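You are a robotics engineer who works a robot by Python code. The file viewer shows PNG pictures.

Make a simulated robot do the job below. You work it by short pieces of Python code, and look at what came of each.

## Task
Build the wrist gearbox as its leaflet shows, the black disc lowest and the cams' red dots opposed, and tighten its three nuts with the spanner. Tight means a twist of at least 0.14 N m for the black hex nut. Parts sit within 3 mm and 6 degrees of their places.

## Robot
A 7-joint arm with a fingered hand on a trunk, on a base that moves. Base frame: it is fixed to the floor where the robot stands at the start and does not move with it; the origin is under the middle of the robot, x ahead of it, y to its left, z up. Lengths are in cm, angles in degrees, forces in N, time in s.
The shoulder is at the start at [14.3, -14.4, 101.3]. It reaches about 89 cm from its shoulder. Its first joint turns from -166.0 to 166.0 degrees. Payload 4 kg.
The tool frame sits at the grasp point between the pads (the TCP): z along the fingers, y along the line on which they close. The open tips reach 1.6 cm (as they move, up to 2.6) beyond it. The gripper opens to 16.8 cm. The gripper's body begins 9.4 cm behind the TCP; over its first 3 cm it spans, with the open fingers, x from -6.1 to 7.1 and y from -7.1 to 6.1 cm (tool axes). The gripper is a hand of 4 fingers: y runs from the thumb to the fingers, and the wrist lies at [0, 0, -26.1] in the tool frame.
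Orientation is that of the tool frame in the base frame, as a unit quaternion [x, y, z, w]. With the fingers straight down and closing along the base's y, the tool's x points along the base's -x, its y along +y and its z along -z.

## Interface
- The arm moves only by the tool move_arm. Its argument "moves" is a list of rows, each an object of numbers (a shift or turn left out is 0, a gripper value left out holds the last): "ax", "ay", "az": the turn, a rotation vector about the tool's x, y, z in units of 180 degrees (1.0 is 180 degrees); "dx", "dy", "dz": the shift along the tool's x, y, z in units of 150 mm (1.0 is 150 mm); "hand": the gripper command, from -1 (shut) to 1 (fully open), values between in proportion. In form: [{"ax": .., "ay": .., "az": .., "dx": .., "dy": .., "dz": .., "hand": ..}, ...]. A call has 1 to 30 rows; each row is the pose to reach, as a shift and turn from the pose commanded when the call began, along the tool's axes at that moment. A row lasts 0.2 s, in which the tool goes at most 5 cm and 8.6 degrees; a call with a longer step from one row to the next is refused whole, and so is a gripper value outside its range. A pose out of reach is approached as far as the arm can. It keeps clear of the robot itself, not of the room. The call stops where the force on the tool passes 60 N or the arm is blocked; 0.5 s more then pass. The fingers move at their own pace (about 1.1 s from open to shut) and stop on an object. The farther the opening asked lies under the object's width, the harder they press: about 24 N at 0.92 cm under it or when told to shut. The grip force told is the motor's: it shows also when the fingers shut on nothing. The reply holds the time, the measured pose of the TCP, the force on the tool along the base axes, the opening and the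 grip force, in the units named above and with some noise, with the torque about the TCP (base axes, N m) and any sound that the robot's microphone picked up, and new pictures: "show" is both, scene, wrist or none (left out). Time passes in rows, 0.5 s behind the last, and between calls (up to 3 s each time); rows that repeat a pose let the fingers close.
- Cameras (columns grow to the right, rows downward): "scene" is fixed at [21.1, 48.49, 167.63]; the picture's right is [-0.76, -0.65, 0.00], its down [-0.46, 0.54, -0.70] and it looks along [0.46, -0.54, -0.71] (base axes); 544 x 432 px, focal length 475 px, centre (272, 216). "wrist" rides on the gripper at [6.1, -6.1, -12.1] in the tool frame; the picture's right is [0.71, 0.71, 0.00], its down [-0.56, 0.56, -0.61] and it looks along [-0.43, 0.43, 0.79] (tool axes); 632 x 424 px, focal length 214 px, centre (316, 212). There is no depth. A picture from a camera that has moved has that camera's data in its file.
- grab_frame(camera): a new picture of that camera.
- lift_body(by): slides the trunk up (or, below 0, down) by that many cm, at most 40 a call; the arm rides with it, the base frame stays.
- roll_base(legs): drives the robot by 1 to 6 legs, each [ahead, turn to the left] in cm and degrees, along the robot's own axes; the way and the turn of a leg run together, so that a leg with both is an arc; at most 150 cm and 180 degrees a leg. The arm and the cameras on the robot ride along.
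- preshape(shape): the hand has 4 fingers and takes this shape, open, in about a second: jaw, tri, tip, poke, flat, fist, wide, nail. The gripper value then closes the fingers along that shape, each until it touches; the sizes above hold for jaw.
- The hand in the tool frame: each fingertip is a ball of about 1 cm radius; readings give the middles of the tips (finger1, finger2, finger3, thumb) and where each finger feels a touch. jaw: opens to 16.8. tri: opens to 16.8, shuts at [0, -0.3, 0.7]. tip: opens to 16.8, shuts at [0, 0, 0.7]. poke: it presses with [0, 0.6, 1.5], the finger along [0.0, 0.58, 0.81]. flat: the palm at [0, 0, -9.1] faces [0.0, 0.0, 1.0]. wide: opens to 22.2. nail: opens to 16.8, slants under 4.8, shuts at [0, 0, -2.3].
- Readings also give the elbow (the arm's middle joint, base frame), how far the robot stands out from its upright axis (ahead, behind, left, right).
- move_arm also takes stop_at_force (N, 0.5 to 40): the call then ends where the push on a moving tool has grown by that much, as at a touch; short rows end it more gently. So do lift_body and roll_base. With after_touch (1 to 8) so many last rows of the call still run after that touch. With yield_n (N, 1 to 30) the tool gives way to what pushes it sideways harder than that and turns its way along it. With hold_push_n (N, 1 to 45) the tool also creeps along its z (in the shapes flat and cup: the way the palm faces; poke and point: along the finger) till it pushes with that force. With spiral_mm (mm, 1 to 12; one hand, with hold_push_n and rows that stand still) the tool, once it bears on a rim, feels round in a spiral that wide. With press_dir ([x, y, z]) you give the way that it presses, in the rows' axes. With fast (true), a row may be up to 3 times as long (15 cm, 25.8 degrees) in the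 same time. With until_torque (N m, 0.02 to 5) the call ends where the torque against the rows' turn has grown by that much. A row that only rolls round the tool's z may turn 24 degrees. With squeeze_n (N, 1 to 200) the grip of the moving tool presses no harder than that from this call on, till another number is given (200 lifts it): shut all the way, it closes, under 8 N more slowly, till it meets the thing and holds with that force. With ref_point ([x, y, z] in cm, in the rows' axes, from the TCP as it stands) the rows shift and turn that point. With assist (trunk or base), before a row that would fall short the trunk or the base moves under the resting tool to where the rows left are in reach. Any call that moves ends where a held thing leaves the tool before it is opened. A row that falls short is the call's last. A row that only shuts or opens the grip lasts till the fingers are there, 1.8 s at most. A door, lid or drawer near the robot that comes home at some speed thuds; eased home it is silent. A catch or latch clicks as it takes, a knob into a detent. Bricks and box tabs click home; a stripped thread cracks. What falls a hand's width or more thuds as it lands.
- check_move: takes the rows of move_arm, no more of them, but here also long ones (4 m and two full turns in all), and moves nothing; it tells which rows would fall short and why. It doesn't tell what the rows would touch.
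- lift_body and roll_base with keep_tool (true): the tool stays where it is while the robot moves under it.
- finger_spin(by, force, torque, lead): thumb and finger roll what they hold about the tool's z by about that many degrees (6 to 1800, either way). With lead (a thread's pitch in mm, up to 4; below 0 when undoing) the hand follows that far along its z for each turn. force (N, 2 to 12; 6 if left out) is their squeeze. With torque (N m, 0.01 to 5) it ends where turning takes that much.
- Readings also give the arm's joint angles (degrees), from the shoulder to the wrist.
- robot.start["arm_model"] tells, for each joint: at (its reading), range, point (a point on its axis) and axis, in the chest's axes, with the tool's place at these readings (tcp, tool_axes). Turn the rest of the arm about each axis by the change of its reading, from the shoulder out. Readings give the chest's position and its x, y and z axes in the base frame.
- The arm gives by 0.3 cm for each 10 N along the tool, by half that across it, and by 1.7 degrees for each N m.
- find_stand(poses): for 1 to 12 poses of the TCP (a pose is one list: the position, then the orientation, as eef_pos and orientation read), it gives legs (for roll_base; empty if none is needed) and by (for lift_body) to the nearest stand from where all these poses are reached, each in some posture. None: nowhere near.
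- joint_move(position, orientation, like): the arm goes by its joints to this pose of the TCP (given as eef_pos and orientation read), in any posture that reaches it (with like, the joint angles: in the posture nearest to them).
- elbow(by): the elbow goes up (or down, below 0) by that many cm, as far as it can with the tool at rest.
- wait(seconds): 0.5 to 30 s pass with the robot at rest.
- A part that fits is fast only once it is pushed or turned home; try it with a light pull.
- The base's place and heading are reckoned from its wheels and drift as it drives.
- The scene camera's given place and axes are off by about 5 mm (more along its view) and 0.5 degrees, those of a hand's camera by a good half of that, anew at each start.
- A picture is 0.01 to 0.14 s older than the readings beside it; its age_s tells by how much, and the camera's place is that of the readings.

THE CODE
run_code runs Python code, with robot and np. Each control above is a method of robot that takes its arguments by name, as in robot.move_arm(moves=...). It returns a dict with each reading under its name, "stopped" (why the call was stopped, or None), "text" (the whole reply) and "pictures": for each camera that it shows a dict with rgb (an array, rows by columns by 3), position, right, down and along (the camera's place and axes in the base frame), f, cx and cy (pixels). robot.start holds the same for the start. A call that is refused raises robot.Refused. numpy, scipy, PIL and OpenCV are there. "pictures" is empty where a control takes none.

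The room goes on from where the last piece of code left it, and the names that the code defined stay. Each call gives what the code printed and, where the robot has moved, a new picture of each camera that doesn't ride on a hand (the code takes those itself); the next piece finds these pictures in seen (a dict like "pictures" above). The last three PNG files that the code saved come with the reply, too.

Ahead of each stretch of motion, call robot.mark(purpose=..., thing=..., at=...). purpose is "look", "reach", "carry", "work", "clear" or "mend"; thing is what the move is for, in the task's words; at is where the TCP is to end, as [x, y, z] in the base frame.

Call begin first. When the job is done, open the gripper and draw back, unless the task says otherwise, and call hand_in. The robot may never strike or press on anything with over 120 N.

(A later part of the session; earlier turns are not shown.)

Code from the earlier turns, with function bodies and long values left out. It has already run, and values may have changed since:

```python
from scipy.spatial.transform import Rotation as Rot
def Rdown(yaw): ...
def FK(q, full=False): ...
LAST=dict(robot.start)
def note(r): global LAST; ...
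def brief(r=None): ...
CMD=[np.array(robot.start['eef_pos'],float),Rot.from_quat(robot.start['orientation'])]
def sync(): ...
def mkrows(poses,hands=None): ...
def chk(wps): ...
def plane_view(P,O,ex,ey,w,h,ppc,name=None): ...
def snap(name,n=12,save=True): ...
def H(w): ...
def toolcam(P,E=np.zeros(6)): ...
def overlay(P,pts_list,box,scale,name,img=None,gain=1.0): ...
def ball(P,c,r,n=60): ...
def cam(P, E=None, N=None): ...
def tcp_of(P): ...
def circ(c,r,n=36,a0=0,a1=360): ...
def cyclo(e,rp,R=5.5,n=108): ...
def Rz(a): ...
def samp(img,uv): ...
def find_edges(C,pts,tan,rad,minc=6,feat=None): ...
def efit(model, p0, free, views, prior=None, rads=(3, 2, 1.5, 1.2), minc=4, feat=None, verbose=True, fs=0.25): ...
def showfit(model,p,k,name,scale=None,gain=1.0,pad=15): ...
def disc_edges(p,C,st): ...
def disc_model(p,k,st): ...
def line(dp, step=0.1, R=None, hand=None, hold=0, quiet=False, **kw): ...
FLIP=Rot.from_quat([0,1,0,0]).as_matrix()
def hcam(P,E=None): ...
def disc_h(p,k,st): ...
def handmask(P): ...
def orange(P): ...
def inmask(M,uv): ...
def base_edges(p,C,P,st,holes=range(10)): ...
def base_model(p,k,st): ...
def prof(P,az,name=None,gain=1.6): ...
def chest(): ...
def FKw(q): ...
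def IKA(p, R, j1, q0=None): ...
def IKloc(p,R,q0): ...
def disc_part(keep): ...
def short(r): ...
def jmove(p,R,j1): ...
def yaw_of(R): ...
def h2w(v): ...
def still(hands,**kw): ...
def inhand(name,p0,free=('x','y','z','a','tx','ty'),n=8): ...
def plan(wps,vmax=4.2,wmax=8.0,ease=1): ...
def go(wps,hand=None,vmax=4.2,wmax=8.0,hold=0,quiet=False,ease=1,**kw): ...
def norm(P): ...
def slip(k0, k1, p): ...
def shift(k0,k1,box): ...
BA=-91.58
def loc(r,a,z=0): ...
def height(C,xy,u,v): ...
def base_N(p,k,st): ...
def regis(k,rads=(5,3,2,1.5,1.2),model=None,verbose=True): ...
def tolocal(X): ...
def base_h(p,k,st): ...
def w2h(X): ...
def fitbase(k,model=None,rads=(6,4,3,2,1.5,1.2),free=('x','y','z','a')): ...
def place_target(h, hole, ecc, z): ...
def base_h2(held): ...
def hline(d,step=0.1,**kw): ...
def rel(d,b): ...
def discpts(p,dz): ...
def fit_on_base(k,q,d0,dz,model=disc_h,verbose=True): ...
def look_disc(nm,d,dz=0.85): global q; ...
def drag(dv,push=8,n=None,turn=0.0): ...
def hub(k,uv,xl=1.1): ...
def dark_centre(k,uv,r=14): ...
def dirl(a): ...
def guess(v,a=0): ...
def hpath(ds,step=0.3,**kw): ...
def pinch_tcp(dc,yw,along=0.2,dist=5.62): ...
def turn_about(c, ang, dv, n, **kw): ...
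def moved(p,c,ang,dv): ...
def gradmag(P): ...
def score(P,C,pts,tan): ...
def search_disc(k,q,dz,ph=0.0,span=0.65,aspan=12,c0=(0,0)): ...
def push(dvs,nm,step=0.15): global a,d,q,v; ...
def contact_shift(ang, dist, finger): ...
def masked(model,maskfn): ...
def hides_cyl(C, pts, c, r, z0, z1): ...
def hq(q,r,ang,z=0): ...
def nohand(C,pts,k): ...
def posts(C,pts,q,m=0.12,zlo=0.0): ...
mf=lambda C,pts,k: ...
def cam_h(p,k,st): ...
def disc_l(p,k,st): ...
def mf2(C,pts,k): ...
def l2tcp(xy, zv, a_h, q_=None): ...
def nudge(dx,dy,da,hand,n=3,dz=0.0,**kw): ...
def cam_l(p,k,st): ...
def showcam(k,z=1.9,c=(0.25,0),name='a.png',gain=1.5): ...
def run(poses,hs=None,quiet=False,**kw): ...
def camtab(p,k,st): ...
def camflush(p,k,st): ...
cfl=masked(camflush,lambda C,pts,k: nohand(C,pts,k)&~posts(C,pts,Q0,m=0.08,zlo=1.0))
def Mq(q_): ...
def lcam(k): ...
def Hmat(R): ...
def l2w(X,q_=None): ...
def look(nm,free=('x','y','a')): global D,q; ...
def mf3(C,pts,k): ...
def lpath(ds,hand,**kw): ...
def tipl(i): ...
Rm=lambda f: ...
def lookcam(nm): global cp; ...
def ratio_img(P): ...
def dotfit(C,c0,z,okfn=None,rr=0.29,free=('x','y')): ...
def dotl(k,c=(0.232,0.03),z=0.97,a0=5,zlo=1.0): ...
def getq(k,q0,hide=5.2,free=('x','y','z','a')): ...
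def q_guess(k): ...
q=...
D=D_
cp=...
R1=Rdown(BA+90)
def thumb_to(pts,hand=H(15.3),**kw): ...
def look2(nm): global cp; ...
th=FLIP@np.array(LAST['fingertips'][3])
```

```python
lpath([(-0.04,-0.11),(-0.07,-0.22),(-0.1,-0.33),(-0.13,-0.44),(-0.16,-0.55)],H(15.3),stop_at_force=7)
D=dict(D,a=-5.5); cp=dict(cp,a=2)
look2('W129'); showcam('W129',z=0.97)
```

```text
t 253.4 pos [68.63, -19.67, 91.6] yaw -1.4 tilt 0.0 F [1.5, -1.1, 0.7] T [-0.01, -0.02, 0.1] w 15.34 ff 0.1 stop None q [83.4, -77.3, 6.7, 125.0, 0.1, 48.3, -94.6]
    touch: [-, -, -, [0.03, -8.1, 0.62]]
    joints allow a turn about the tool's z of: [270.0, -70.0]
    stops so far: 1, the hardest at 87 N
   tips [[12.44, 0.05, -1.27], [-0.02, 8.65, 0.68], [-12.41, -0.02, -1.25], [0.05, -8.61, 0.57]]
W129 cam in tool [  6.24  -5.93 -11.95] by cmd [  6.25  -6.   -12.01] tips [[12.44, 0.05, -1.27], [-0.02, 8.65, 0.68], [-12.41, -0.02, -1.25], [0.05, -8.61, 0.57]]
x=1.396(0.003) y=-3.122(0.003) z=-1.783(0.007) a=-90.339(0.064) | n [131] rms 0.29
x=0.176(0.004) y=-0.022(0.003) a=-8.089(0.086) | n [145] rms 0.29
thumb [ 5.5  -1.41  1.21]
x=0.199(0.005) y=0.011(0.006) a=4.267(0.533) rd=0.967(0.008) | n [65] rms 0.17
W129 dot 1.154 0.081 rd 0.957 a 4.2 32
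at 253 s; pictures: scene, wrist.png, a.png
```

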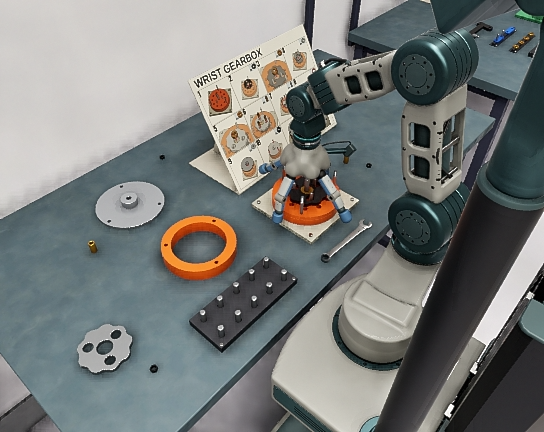

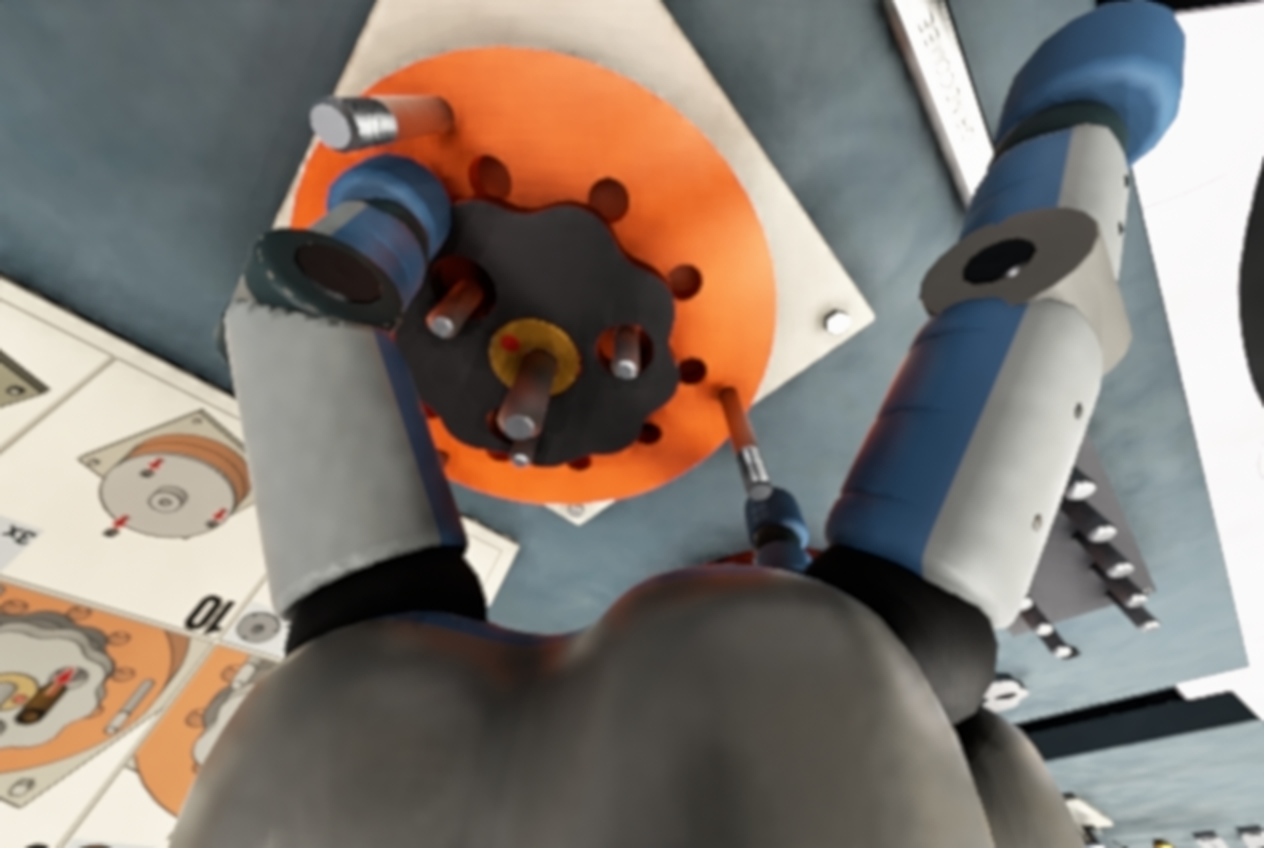

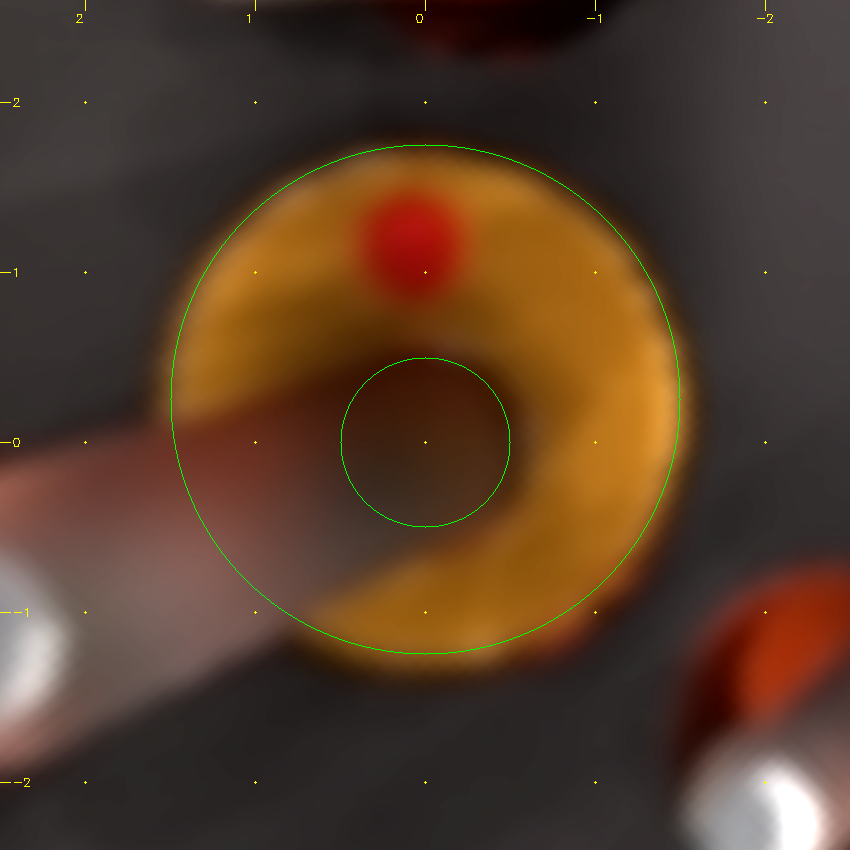

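```python
R1=Rdown(BA+90-8.1); cen=np.array([0.21,-0.0]); ax=np.array([np.cos(np.radians(-8.1)),np.sin(np.radians(-8.1))])
T=l2w([*(cen-0.15*ax),1.9]); p0,R0=CMD[0].copy(),CMD[1]; Rm=lambda f: R0*Rot.from_rotvec((R0.inv()*R1).as_rotvec()*f)
M=Hmat(CMD[1])@Mq(q)
robot.mark(purpose='work',thing='black disc',at=list(map(float,T)))
pa=p0+M@np.array([0.6,0.25,0.15])
run([(pa,R0),(0.5*(pa+T),Rm(0.5)),(T,R1),(T,R1),(T,R1),(T,R1)],[H(15.3),H(15.3),H(13),H(10.8),H(10.8),H(10.8)],squeeze_n=8)
look2('W130'); print('finger2',tipl(1))
```

```text
t 255.6 pos [69.88, -22.91, 91.66] yaw -9.5 tilt 0.2 F [-0.2, 0.1, 0.0] T [-0.03, -0.02, 0.0] w 10.7 ff 0.0 stop None q [83.4, -71.5, 9.9, 120.5, -0.1, 49.5, -92.1]
    mean force: [-0.15, -0.19, 0.02]
    joints allow a turn about the tool's z of: [270.0, -80.0]
    stops so far: 1, the hardest at 87 N
   tips [[12.44, 0.05, -1.27], [0.04, 6.27, 0.67], [-12.41, -0.02, -1.25], [-0.01, -6.27, 0.77]]
W130 cam in tool [  6.03  -5.96 -11.87] by cmd [  6.14  -6.08 -11.85] tips [[12.44, 0.05, -1.27], [0.04, 6.27, 0.67], [-12.41, -0.02, -1.25], [-0.01, -6.27, 0.77]]
x=0.022(0.003) y=0.145(0.004) z=-1.856(0.008) a=-81.860(0.058) | n [135] rms 0.30
x=0.191(0.004) y=-0.044(0.003) a=-8.223(0.090) | n [165] rms 0.27
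thumb [ 6.35 -0.92  1.07]
x=0.212(0.006) y=-0.031(0.006) a=4.299(0.594) rd=0.945(0.010) | n [65] rms 0.20
W130 dot 1.155 0.048 rd 0.947 a 4.8 31
finger2 [-6.07  0.8   1.2 ]
at 256 s; pictures: scene, wrist.png
```

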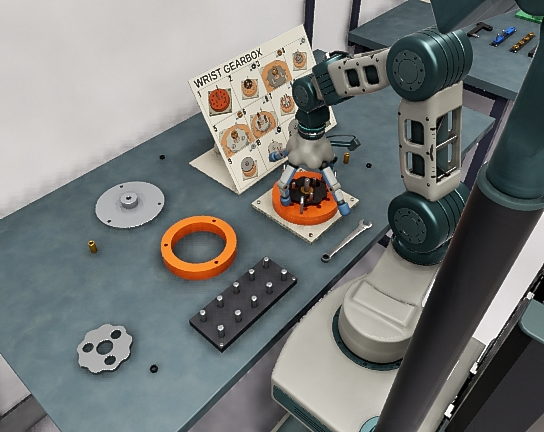

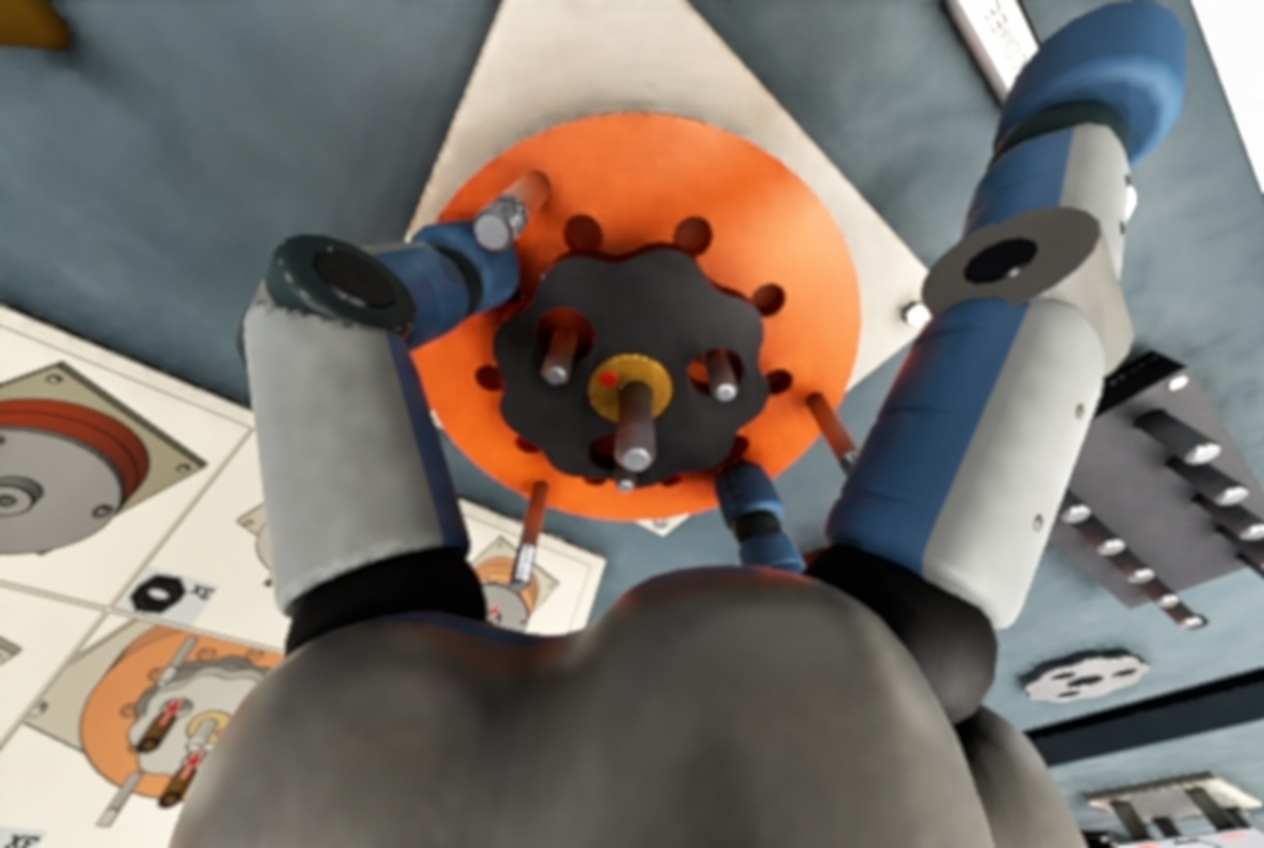

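```python
lpath([(-0.06,0.0,0.0)]*5,H(9.3),squeeze_n=2.5)
def twist(da,cen,hand,n,shift=(0,0),**kw):
    c=l2w([cen[0],cen[1],0]); p0,R0=CMD[0].copy(),CMD[1]; s=Rz(BA)@np.array([shift[0],shift[1],0])
    poses=[]
    for i in range(1,n+1):
        f=i/n; v=p0-c; poses.append((c+Rz(da*f)@v+s*f,Rot.from_euler('z',da*f,degrees=True)*R0))
    return run(poses,[hand]*n,**kw)
twist(7.5,(0.25,-0.03),H(9.3),4)
D=dict(D,a=-2); look2('W131'); print('finger2',tipl(1))
```

```text
t 257.5 pos [69.93, -22.94, 91.77] yaw -9.5 tilt 0.2 F [-0.2, -1.2, 1.1] T [0.0, -0.04, -0.02] w 9.42 ff 1.3 stop None q [83.3, -71.6, 9.8, 120.6, -0.1, 49.5, -91.9]
    mean force: [-0.04, -0.77, 0.72]
    touch: [-, [0.03, 5.14, 0.92], -, [-0.03, -5.14, 0.93]]
    joints allow a turn about the tool's z of: [270.0, -80.0]
    stops so far: 1, the hardest at 87 N
   tips [[11.64, 0.01, -0.59], [-0.02, 5.59, 0.72], [-11.9, 0.07, -0.71], [0.01, -5.61, 0.68]]
t 258.8 pos [69.91, -22.89, 91.81] yaw -1.9 tilt 0.3 F [-0.3, -0.8, 0.4] T [-0.01, 0.01, -0.06] w 9.2 ff 0.3 stop None q [86.9, -76.1, 11.8, 117.9, 0.3, 50.4, -98.8]
    touch: [-, [-0.34, 5.48, 1.4], -, [-0.26, -4.99, 0.84]]
    joints allow a turn about the tool's z of: [280.0, -70.0]
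    stops so far: 1, the hardest at 87 N
   tips [[12.16, -0.01, -1.09], [-0.04, 5.5, 0.71], [-12.11, -0.03, -1.02], [0.01, -5.61, 0.68]]
W131 cam in tool [  6.19  -5.86 -11.96] by cmd [  6.19  -5.94 -12.16] tips [[12.16, -0.01, -1.09], [-0.04, 5.5, 0.71], [-12.11, -0.03, -1.02], [0.01, -5.61, 0.68]]
x=0.065(0.003) y=0.004(0.004) z=-1.929(0.007) a=-89.372(0.058) | n [133] rms 0.26
x=0.207(0.004) y=0.087(0.003) a=-4.223(0.091) | n [156] rms 0.28
thumb [ 5.61 -0.13  1.27]
x=0.217(0.006) y=0.043(0.006) a=9.460(0.594) rd=0.951(0.010) | n [64] rms 0.19
W131 dot 1.157 0.209 rd 0.955 a 10.0 32
finger2 [-5.5   0.04  1.2 ]
at 259 s; pictures: scene, wrist.png
```

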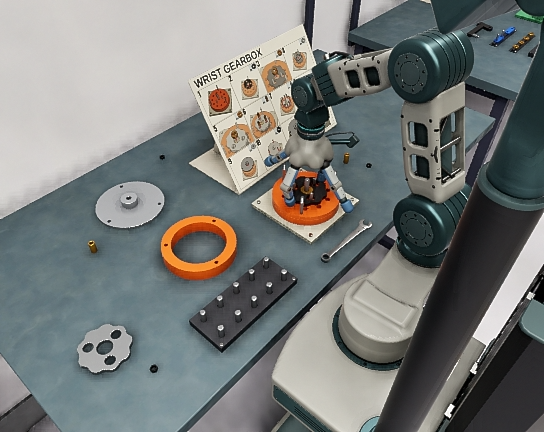

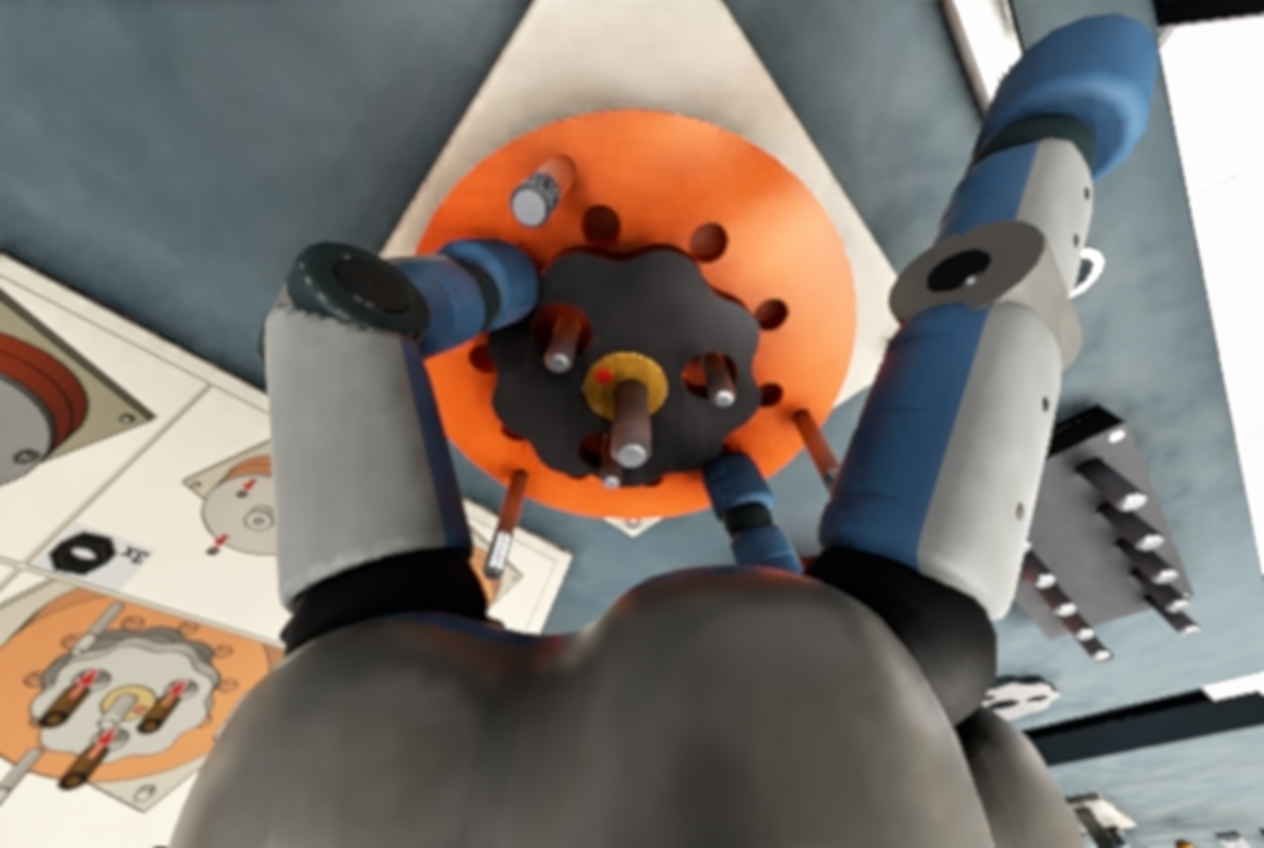

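```python
robot.mark(purpose='mend',thing='first cam',at=list(map(float,l2w([-2.2,-1.6,1.75]))))
th=np.array([0,-8.63,-0.68])
def tp(R_,ang,z=1.05,hang=None):
    hang=ang if hang is None else hang
    Rr=Rdown(BA+90+hang); return (l2w([R_*np.cos(np.radians(ang)),R_*np.sin(np.radians(ang)),z])-Hmat(Rr)@th,Rr)
p0,R0=CMD[0].copy(),CMD[1]; M=Hmat(CMD[1])@Mq(q)
a0=tp(6.9,-1,1.3)
poses=[(p0+[0,0,0.15],R0),(p0+[0,0,0.2],R0),(0.6*p0+0.4*a0[0],R0),a0,tp(6.9,7,1.25),tp(6.9,15,1.2),tp(6.9,23,1.15),tp(6.9,31,1.1),tp(6.6,37,1.05,38),tp(6.2,38,1.05,38)]
run(poses,[H(15.3)]*len(poses),squeeze_n=200,stop_at_force=6)
look2('W132')
```

```text
t 261.5 pos [68.69, -20.69, 91.58] yaw 36.5 tilt 0.4 F [-0.2, -0.5, 0.3] T [-0.04, -0.05, -0.01] w 15.33 ff 0.0 stop None q [87.3, -79.3, 8.9, 122.2, -0.2, 48.7, -134.1]
    joints allow a turn about the tool's z of: [310.0, -30.0]
    stops so far: 1, the hardest at 87 N
   tips [[12.39, 0.0, -1.34], [-0.01, 8.6, 0.71], [-12.37, -0.03, -1.25], [-0.02, -8.6, 0.6]]
W132 cam in tool [  6.1   -5.94 -12.08] by cmd [  6.01  -5.89 -12.17] tips [[12.39, 0.0, -1.34], [-0.01, 8.6, 0.71], [-12.37, -0.03, -1.25], [-0.02, -8.6, 0.6]]
x=-0.223(0.003) y=-2.381(0.003) z=-1.724(0.006) a=-128.033(0.058) | n [152] rms 0.30
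x=0.196(0.003) y=0.082(0.003) a=-4.085(0.073) | n [164] rms 0.31
thumb [4.75 4.02 1.13]
x=0.201(0.006) y=0.057(0.005) a=8.582(0.469) rd=0.947(0.009) | n [65] rms 0.17
W132 dot 1.134 0.201 rd 0.944 a 8.8 32
at 262 s; pictures: scene, wrist.png
```

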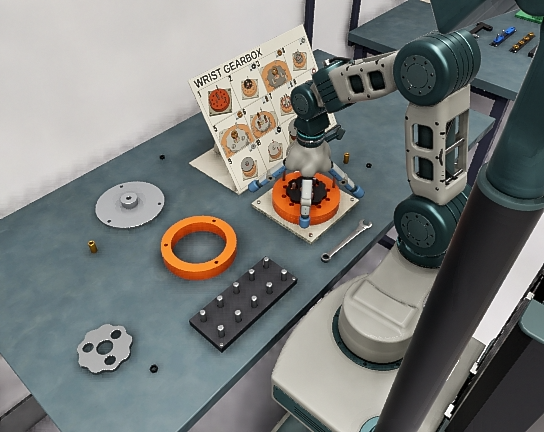

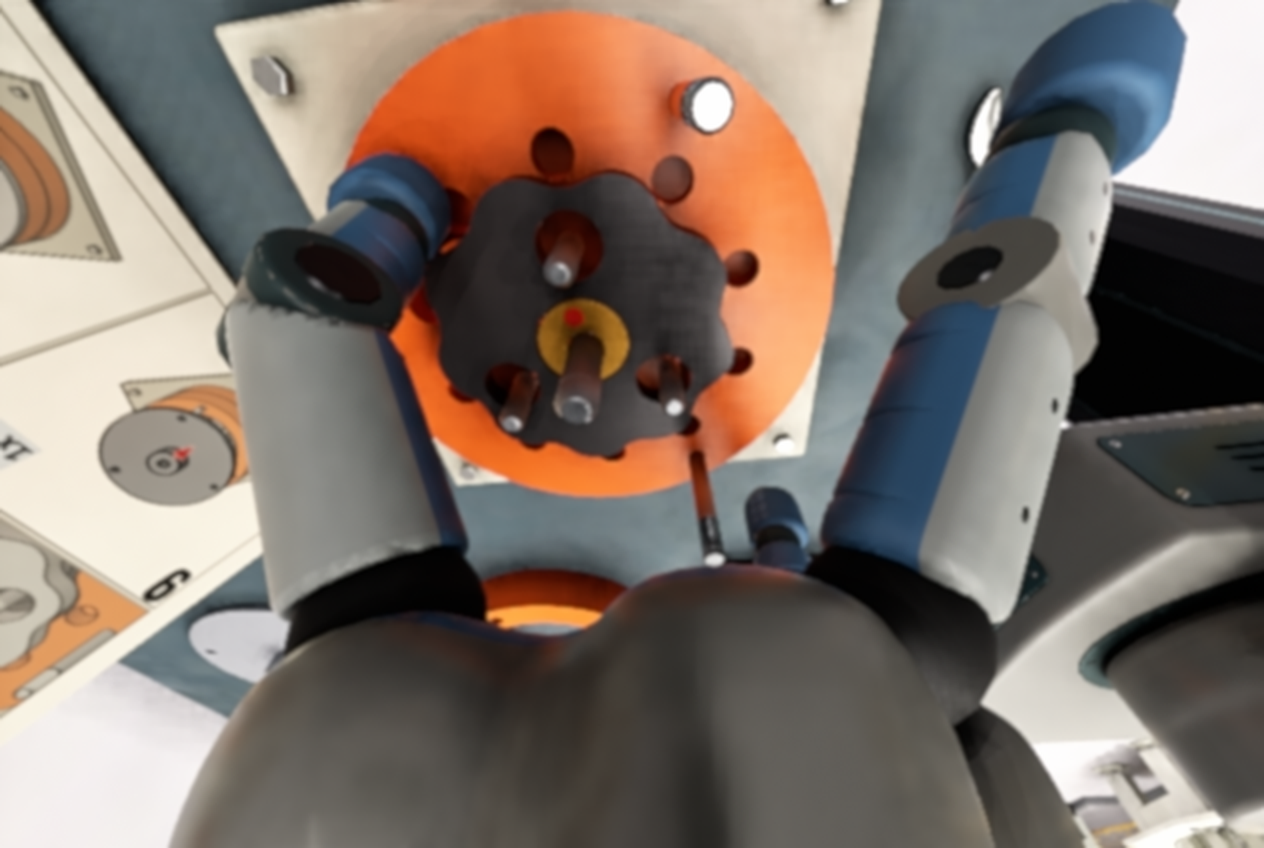

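```python
th=np.array([0.0,-8.6,-0.66])
poses=[tp(5.9,40,1.05,38),tp(5.68,41,1.05,38)]+[tp(5.64,a_,1.05,38+(a_-41)*0.6) for a_ in (43,45,47,49,50.5)]
run(poses,[H(15.3)]*len(poses),stop_at_force=7)
D=dict(D,a=3.5,y=0.03); look2('W133')
```

```text
t 263.4 pos [68.3, -20.14, 91.46] yaw 41.8 tilt 0.3 F [1.0, -1.6, -0.4] T [0.0, -0.02, -0.06] w 15.3 ff 0.0 stop None q [87.2, -80.1, 8.3, 123.2, -0.3, 48.3, -138.6]
    touch: [-, -, -, [0.0, -8.2, 0.5]]
    joints allow a turn about the tool's z of: [310.0, -30.0]
    stops so far: 1, the hardest at 87 N
   tips [[12.39, 0.0, -1.34], [-0.01, 8.6, 0.71], [-12.37, -0.03, -1.25], [-0.03, -8.71, 0.61]]
W133 cam in tool [  5.96  -6.06 -12.07] by cmd [  6.02  -5.97 -12.07] tips [[12.39, 0.0, -1.34], [-0.01, 8.6, 0.71], [-12.37, -0.03, -1.25], [-0.03, -8.71, 0.61]]
x=-0.633(0.003) y=-2.980(0.003) z=-1.672(0.006) a=-133.573(0.055) | n [134] rms 0.31
x=0.176(0.003) y=-0.005(0.003) a=-1.384(0.066) | n [167] rms 0.29
thumb [3.7  4.43 1.06]
x=0.178(0.005) y=0.013(0.005) a=9.382(0.462) rd=0.961(0.009) | n [65] rms 0.20
W133 dot 1.126 0.173 rd 0.961 a 9.6 32
at 263 s; pictures: scene, wrist.png
```

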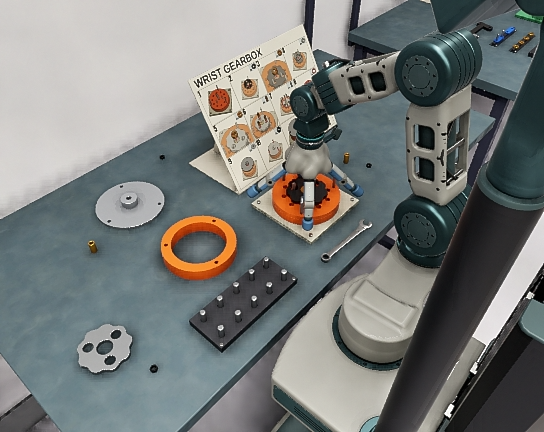

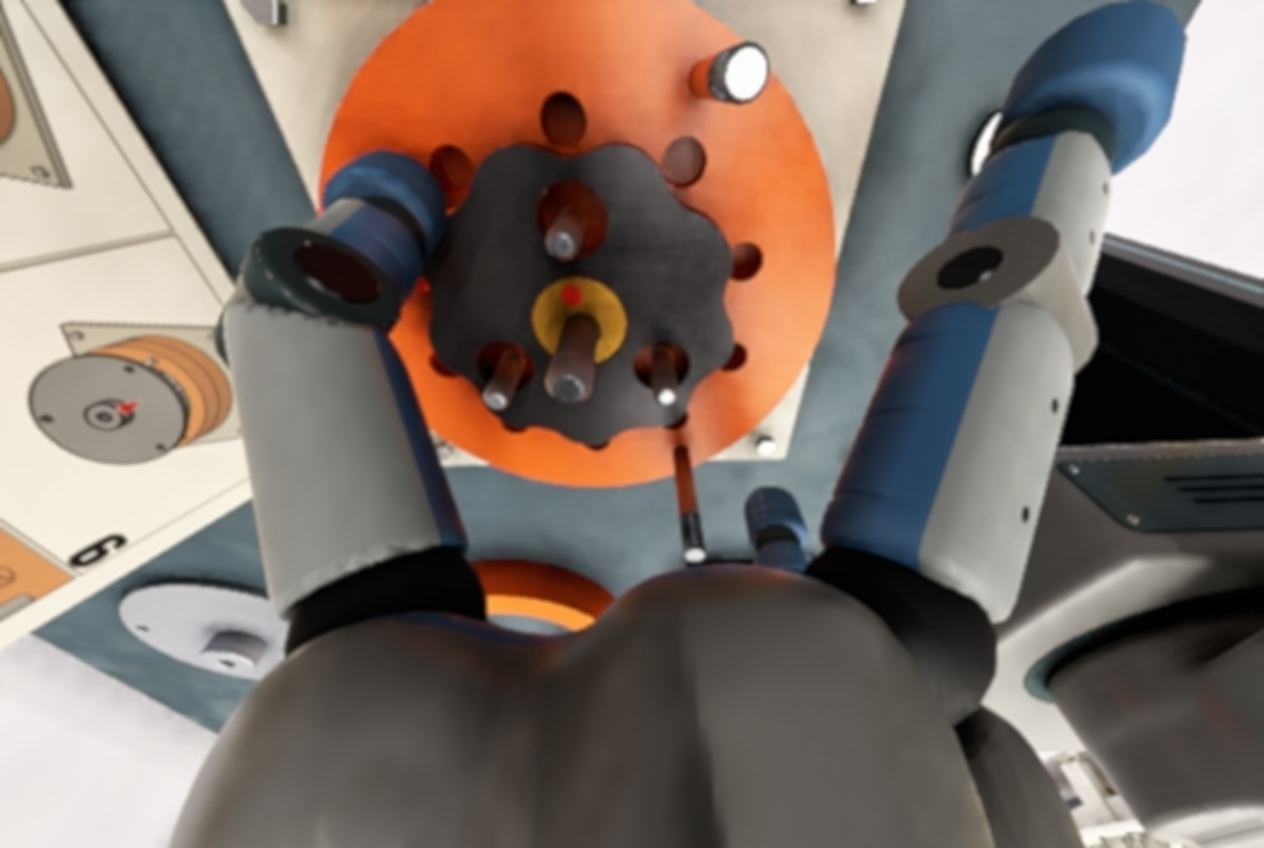

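```python
poses=[tp(5.5,50.7,1.05,44)]+[tp(5.48,a_,1.05,44+(a_-50.7)*0.8) for a_ in (52,54,56,57)]
run(poses,[H(15.3)]*len(poses),stop_at_force=8)
D=dict(D,a=3.5); look2('W134')
```

```text
t 264.4 pos [68.23, -20.11, 91.64] yaw 42.3 tilt 0.1 F [0.9, -0.7, 0.1] T [-0.04, -0.04, -0.03] w 15.4 ff 0.1 stop stopped in row 2: the force on the tool changed by as much as was asked; the commanded pose now lies on the row's line, as far along as the tool got q [86.8, -80.2, 8.2, 123.1, 0.2, 48.8, -138.8]
    touch: [-, -, -, [-0.02, -8.1, 0.64]]
    joints allow a turn about the tool's z of: [320.0, -30.0]
    stops so far: 1, the hardest at 87 N
    stopped in row 2: the force on the tool changed by as much as was asked; the commanded pose now lies on the row's line, as far along as the tool got
   tips [[12.39, 0.0, -1.34], [-0.01, 8.6, 0.71], [-12.37, -0.03, -1.25], [-0.05, -8.68, 0.65]]
W134 cam in tool [  5.98  -6.05 -12.03] by cmd [  5.98  -6.05 -12.03] tips [[12.39, 0.0, -1.34], [-0.01, 8.6, 0.71], [-12.37, -0.03, -1.25], [-0.05, -8.68, 0.65]]
x=-0.709(0.003) y=-2.977(0.003) z=-1.766(0.006) a=-133.908(0.054) | n [139] rms 0.32
x=0.171(0.003) y=-0.008(0.003) a=-0.281(0.069) | n [165] rms 0.30
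thumb [3.58 4.5  1.13]
x=0.172(0.005) y=0.009(0.005) a=10.644(0.465) rd=0.969(0.009) | n [64] rms 0.21
W134 dot 1.128 0.199 rd 0.975 a 11.2 32
at 264 s; pictures: scene, wrist.png
```

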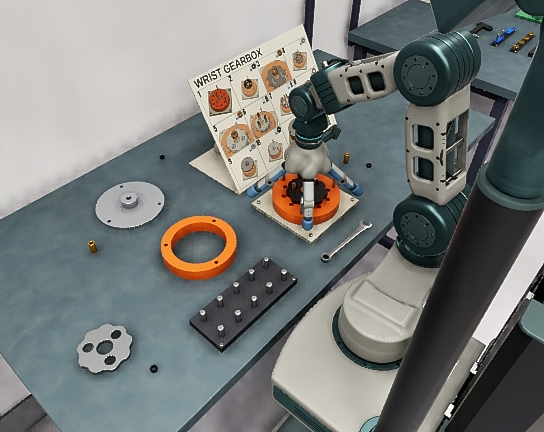

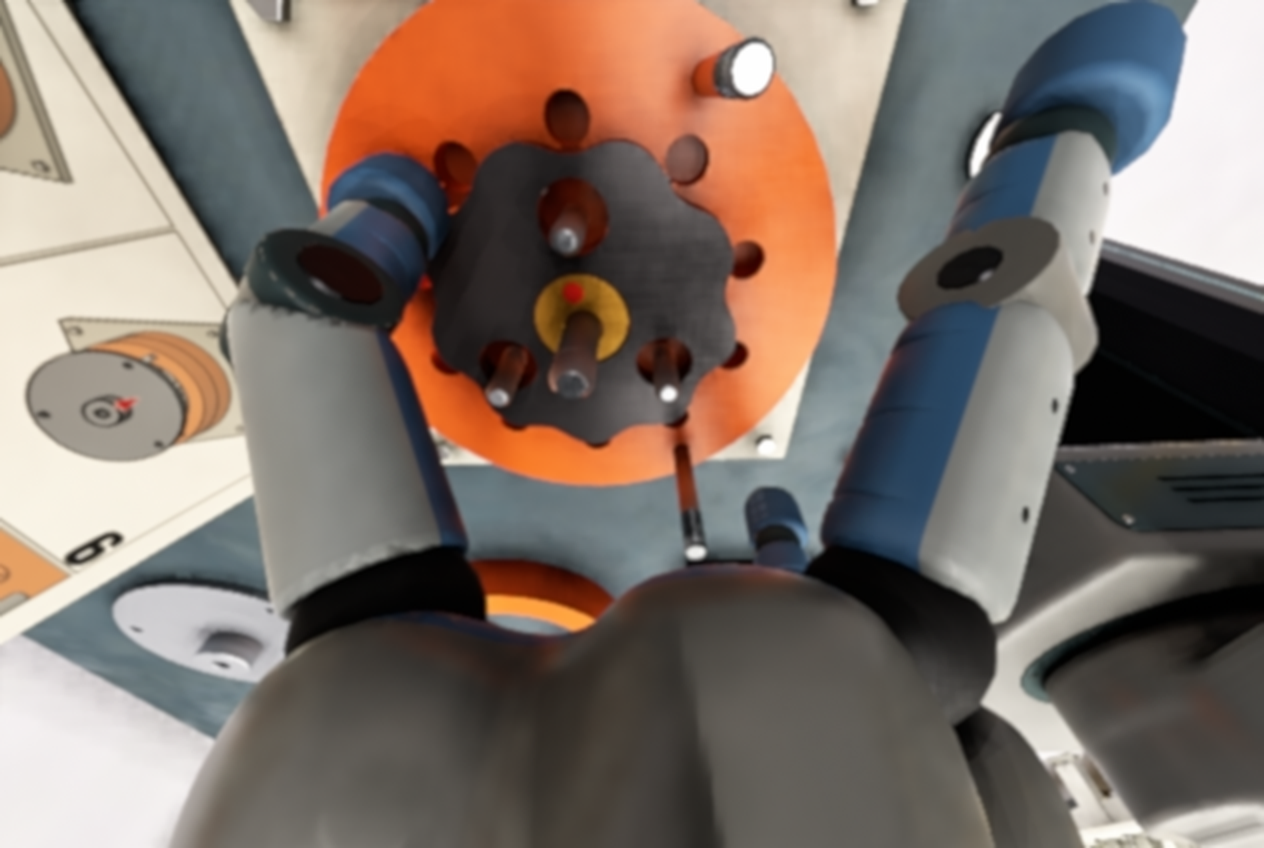

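```python
poses=[tp(5.8,48,1.05,43),tp(5.7,44,1.05,41),tp(5.58,40,1.05,39),tp(5.55,36.5,1.05,37),tp(5.54,34,1.05,36),tp(5.54,32,1.05,35),tp(5.54,30,1.05,34)]
run(poses,[H(15.3)]*len(poses),stop_at_force=12)
D=dict(D,a=-3); look2('W135')
```

```text
t 266.8 pos [67.9, -20.38, 91.55] yaw 32.5 tilt 0.3 F [0.4, -1.0, 1.1] T [-0.05, -0.03, 0.06] w 15.33 ff 0.1 stop stopped in row 7: the force on the tool changed by as much as was asked; the commanded pose now lies on the row's line, as far along as the tool got q [86.9, -79.8, 7.2, 124.5, 0.1, 48.1, -129.6]
    touch: [-, -, -, [0.3, -8.21, 0.53]]
    joints allow a turn about the tool's z of: [310.0, -40.0]
    stops so far: 1, the hardest at 87 N
    stopped in row 7: the force on the tool changed by as much as was asked; the commanded pose now lies on the row's line, as far along as the tool got
   tips [[12.39, 0.0, -1.34], [-0.01, 8.6, 0.71], [-12.37, -0.03, -1.25], [-0.01, -8.7, 0.57]]
W135 cam in tool [  6.02  -5.97 -12.04] by cmd [  6.02  -5.97 -12.04] tips [[12.39, 0.0, -1.34], [-0.01, 8.6, 0.71], [-12.37, -0.03, -1.25], [-0.01, -8.7, 0.57]]
x=0.376(0.003) y=-3.156(0.003) z=-1.716(0.006) a=-124.100(0.067) | n [142] rms 0.29
x=0.214(0.003) y=-0.049(0.003) a=-5.041(0.078) | n [159] rms 0.30
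thumb [4.8  2.8  1.16]
x=0.211(0.005) y=-0.016(0.005) a=8.002(0.490) rd=0.950(0.009) | n [65] rms 0.18
W135 dot 1.149 0.118 rd 0.948 a 8.2 32
at 267 s; pictures: scene, wrist.png
```

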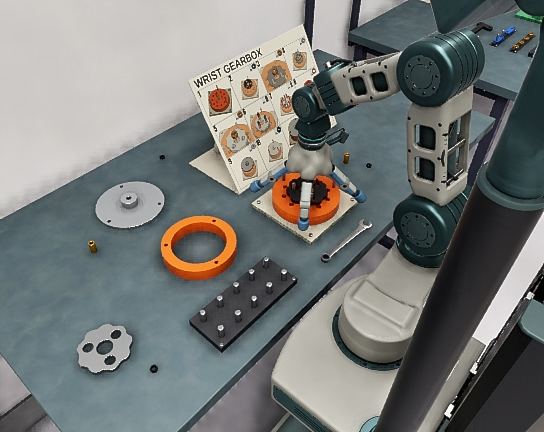

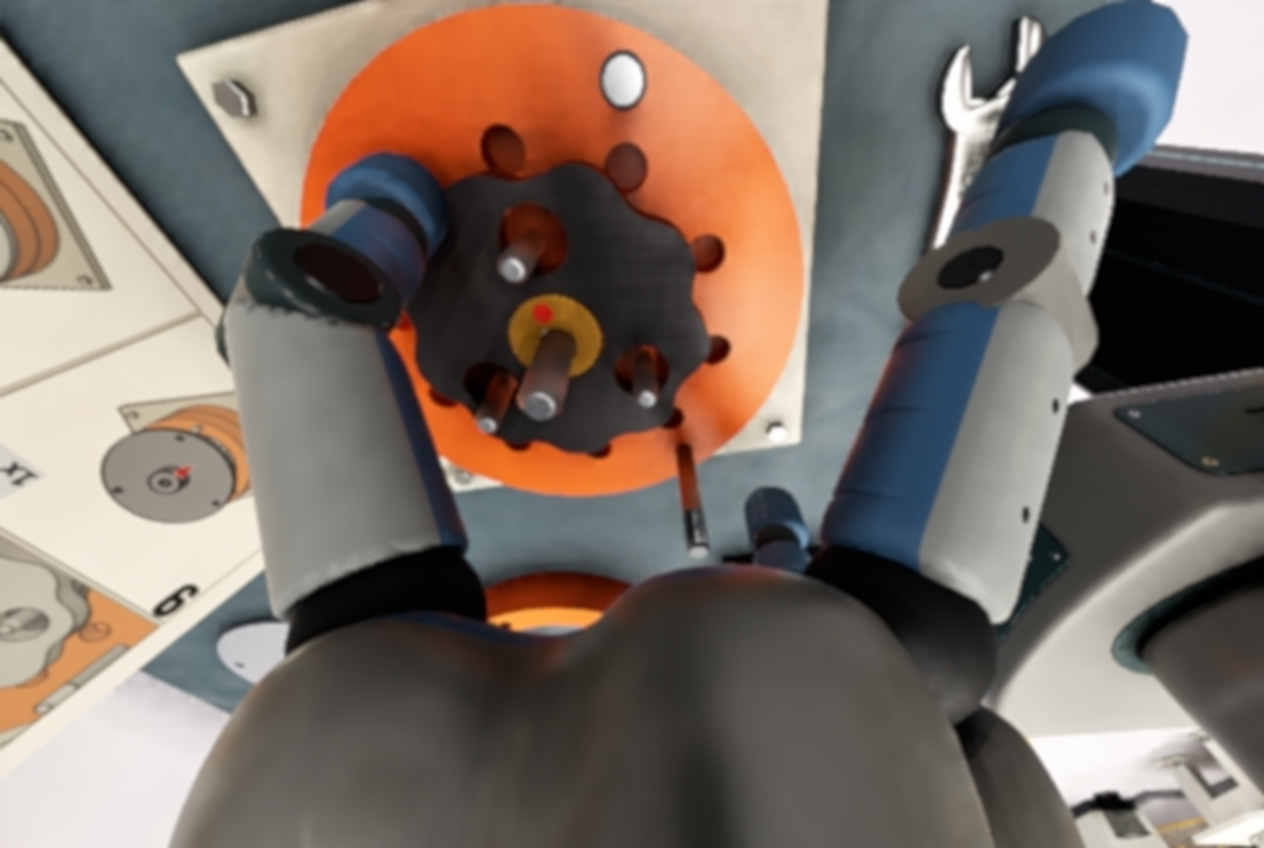

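```python
poses=[tp(6.0,32,1.15,34),tp(6.6,38,1.15,40),tp(6.7,46,1.15,48),tp(6.7,54,1.15,55),tp(6.6,62,1.1,61),tp(6.3,69,1.1,65),tp(5.9,72,1.05,66)]
run(poses,[H(15.3)]*len(poses),stop_at_force=12,quiet=True)
look2('W136')
poses=[tp(5.62,73.5,1.05,66)]+[tp(5.5,a_,1.05,66) for a_ in (75.5,78,80.5,83,85)]
run(poses,[H(15.3)]*len(poses),stop_at_force=15)
D=dict(D,a=0); look2('W137')
```

```text
W136 cam in tool [  5.92  -5.98 -12.  ] by cmd [  5.91  -6.11 -11.91] tips [[12.39, 0.0, -1.34], [-0.01, 8.6, 0.71], [-12.37, -0.03, -1.25], [0.0, -8.57, 0.63]]
x=-0.665(0.003) y=-2.570(0.004) z=-1.676(0.006) a=-156.163(0.063) | n [130] rms 0.31
x=0.239(0.003) y=-0.045(0.003) a=-5.011(0.067) | n [179] rms 0.30
thumb [1.82 5.76 1.04]
x=0.223(0.006) y=-0.022(0.006) a=6.857(0.533) rd=0.989(0.010) | n [63] rms 0.28
W136 dot 1.175 0.101 rd 0.960 a 7.4 32
t 270.2 pos [67.43, -19.74, 91.56] yaw 64.8 tilt 0.2 F [0.4, -1.0, -0.5] T [0.0, -0.03, -0.08] w 15.34 ff 0.2 stop None q [86.7, -80.5, 6.4, 125.3, -0.1, 48.5, -160.8]
    touch: [-, -, -, [-0.06, -8.14, 0.62]]
    joints allow a turn about the tool's z of: [340.0, -10.0]
    stops so far: 1, the hardest at 87 N
   tips [[12.39, 0.0, -1.34], [-0.01, 8.6, 0.71], [-12.37, -0.03, -1.25], [0.0, -8.71, 0.55]]
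W137 cam in tool [  5.99  -6.07 -12.03] by cmd [  5.98  -6.12 -11.96] tips [[12.39, 0.0, -1.34], [-0.01, 8.6, 0.71], [-12.37, -0.03, -1.25], [0.0, -8.71, 0.55]]
x=-1.804(0.003) y=-3.474(0.003) z=-1.736(0.006) a=-156.280(0.049) | n [133] rms 0.31
x=0.236(0.003) y=-0.070(0.002) a=-1.908(0.059) | n [175] rms 0.28
thumb [0.46 5.52 1.17]
x=0.206(0.005) y=-0.049(0.006) a=7.484(0.520) rd=0.994(0.009) | n [64] rms 0.29
W137 dot 1.174 0.079 rd 0.977 a 7.6 32
at 270 s; pictures: scene, wrist.png
```

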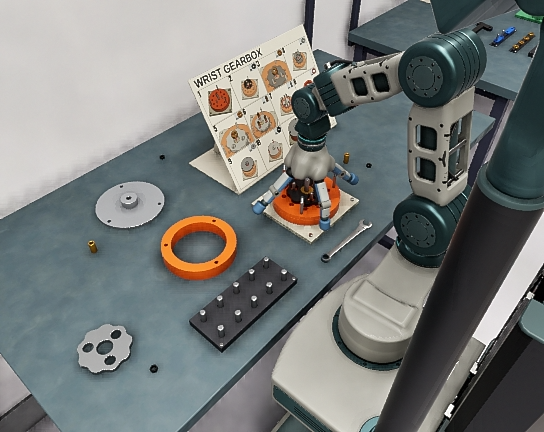

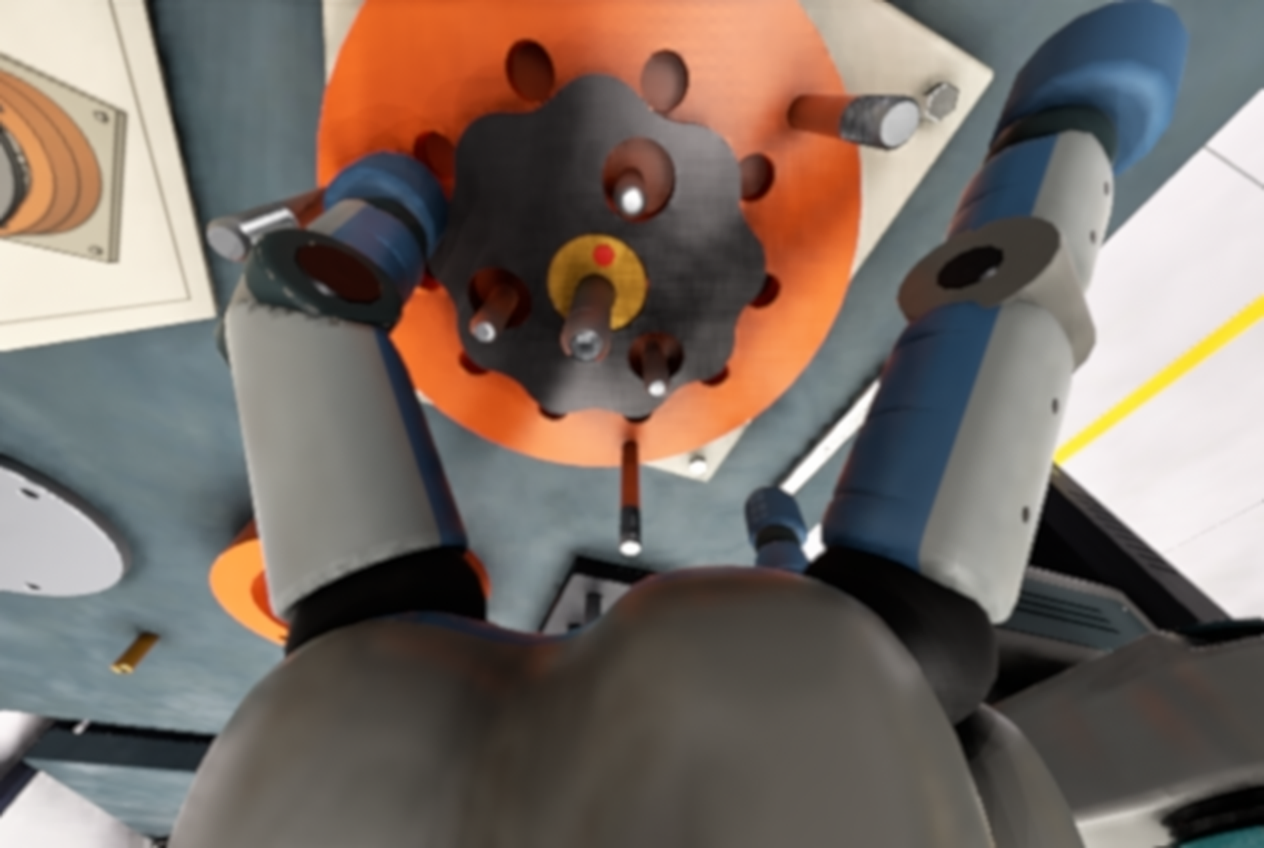

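```python
poses=[tp(5.5,81,1.05,66),tp(5.4,76,1.05,66)]+[tp(5.4,a_,1.05,66) for a_ in (72,70,68,66,64.5)]
run(poses,[H(15.3)]*len(poses),stop_at_force=15)
D=dict(D,a=-6); cp=dict(cp,a=3); look2('W138')
```

```text
t 271.9 pos [66.83, -21.53, 91.59] yaw 64.9 tilt 0.1 F [0.6, 0.4, 0.7] T [-0.02, -0.06, 0.06] w 15.38 ff 0.0 stop None q [88.3, -78.5, 6.7, 125.0, -0.1, 48.4, -164.6]
    touch: [-, -, -, [0.26, -8.11, 0.57]]
    joints allow a turn about the tool's z of: [340.0, 0.0]
    stops so far: 1, the hardest at 87 N
   tips [[12.39, 0.0, -1.34], [-0.01, 8.6, 0.71], [-12.37, -0.03, -1.25], [0.0, -8.71, 0.55]]
W138 cam in tool [  6.12  -6.24 -11.96] by cmd [  5.99  -6.25 -11.94] tips [[12.39, 0.0, -1.34], [-0.01, 8.6, 0.71], [-12.37, -0.03, -1.25], [0.0, -8.71, 0.55]]
x=0.129(0.003) y=-3.203(0.004) z=-1.669(0.006) a=-156.541(0.063) | n [143] rms 0.32
x=0.277(0.003) y=-0.088(0.003) a=-6.776(0.067) | n [167] rms 0.29
thumb [2.31 5.   1.11]
x=0.243(0.006) y=-0.060(0.006) a=-0.489(0.522) rd=0.978(0.009) | n [65] rms 0.26
W138 dot 1.207 -0.051 rd 0.964 a 0.6 32
at 272 s; pictures: scene, wrist.png
```

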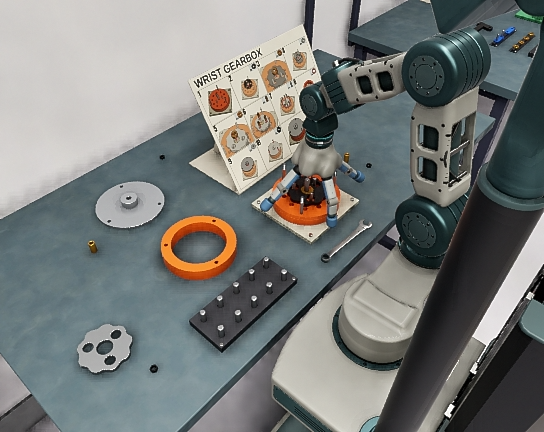

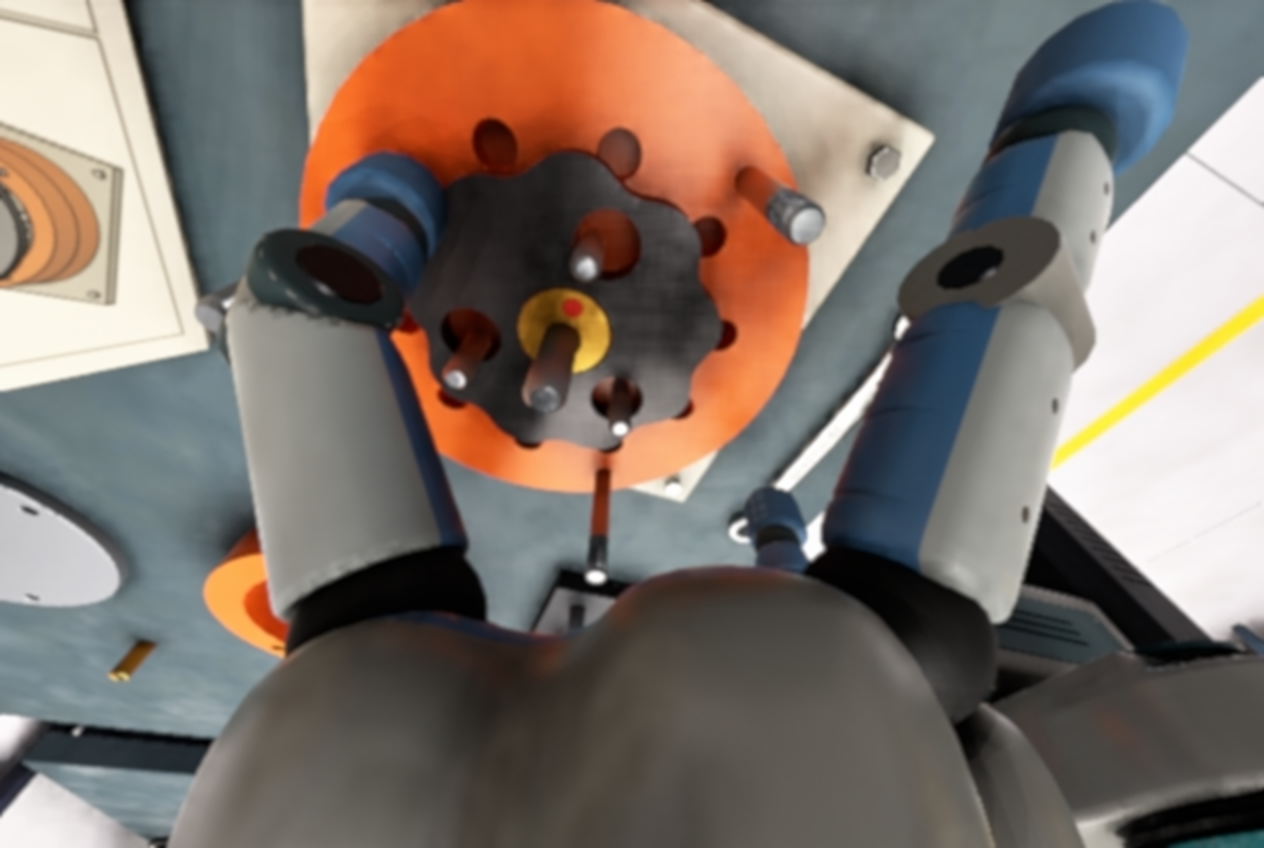

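```python
poses=[tp(5.48,68,1.05,66),tp(5.44,72,1.05,66)]+[tp(5.44,a_,1.05,66) for a_ in (75,77,79,81,83,84.5)]
run(poses,[H(15.3)]*len(poses),stop_at_force=15)
D=dict(D,a=-1.5,x=0.23); look2('W139')
```

```text
t 274.0 pos [67.4, -19.97, 91.6] yaw 64.8 tilt 0.3 F [1.5, 0.1, 0.1] T [-0.02, -0.02, -0.05] w 15.45 ff 0.0 stop None q [86.4, -79.8, 6.2, 125.5, 0.0, 48.5, -161.2]
    touch: [-, -, -, [-0.04, -8.16, 0.59]]
    joints allow a turn about the tool's z of: [340.0, -10.0]
    stops so far: 1, the hardest at 87 N
   tips [[12.39, 0.0, -1.34], [-0.01, 8.6, 0.71], [-12.41, -0.04, -1.27], [0.03, -8.66, 0.75]]
W139 cam in tool [  5.91  -6.12 -12.09] by cmd [  5.94  -6.22 -12.02] tips [[12.39, 0.0, -1.34], [-0.01, 8.6, 0.71], [-12.41, -0.04, -1.27], [0.03, -8.66, 0.75]]
x=-1.606(0.004) y=-3.409(0.003) z=-1.756(0.006) a=-156.231(0.052) | n [133] rms 0.32
x=0.238(0.003) y=-0.104(0.003) a=-4.529(0.061) | n [177] rms 0.29
thumb [0.68 5.44 0.98]
x=0.202(0.005) y=-0.080(0.006) a=-2.834(0.545) rd=0.996(0.010) | n [64] rms 0.30
W139 dot 1.178 -0.121 rd 0.976 a -2.4 32
at 274 s; pictures: scene, wrist.png
```

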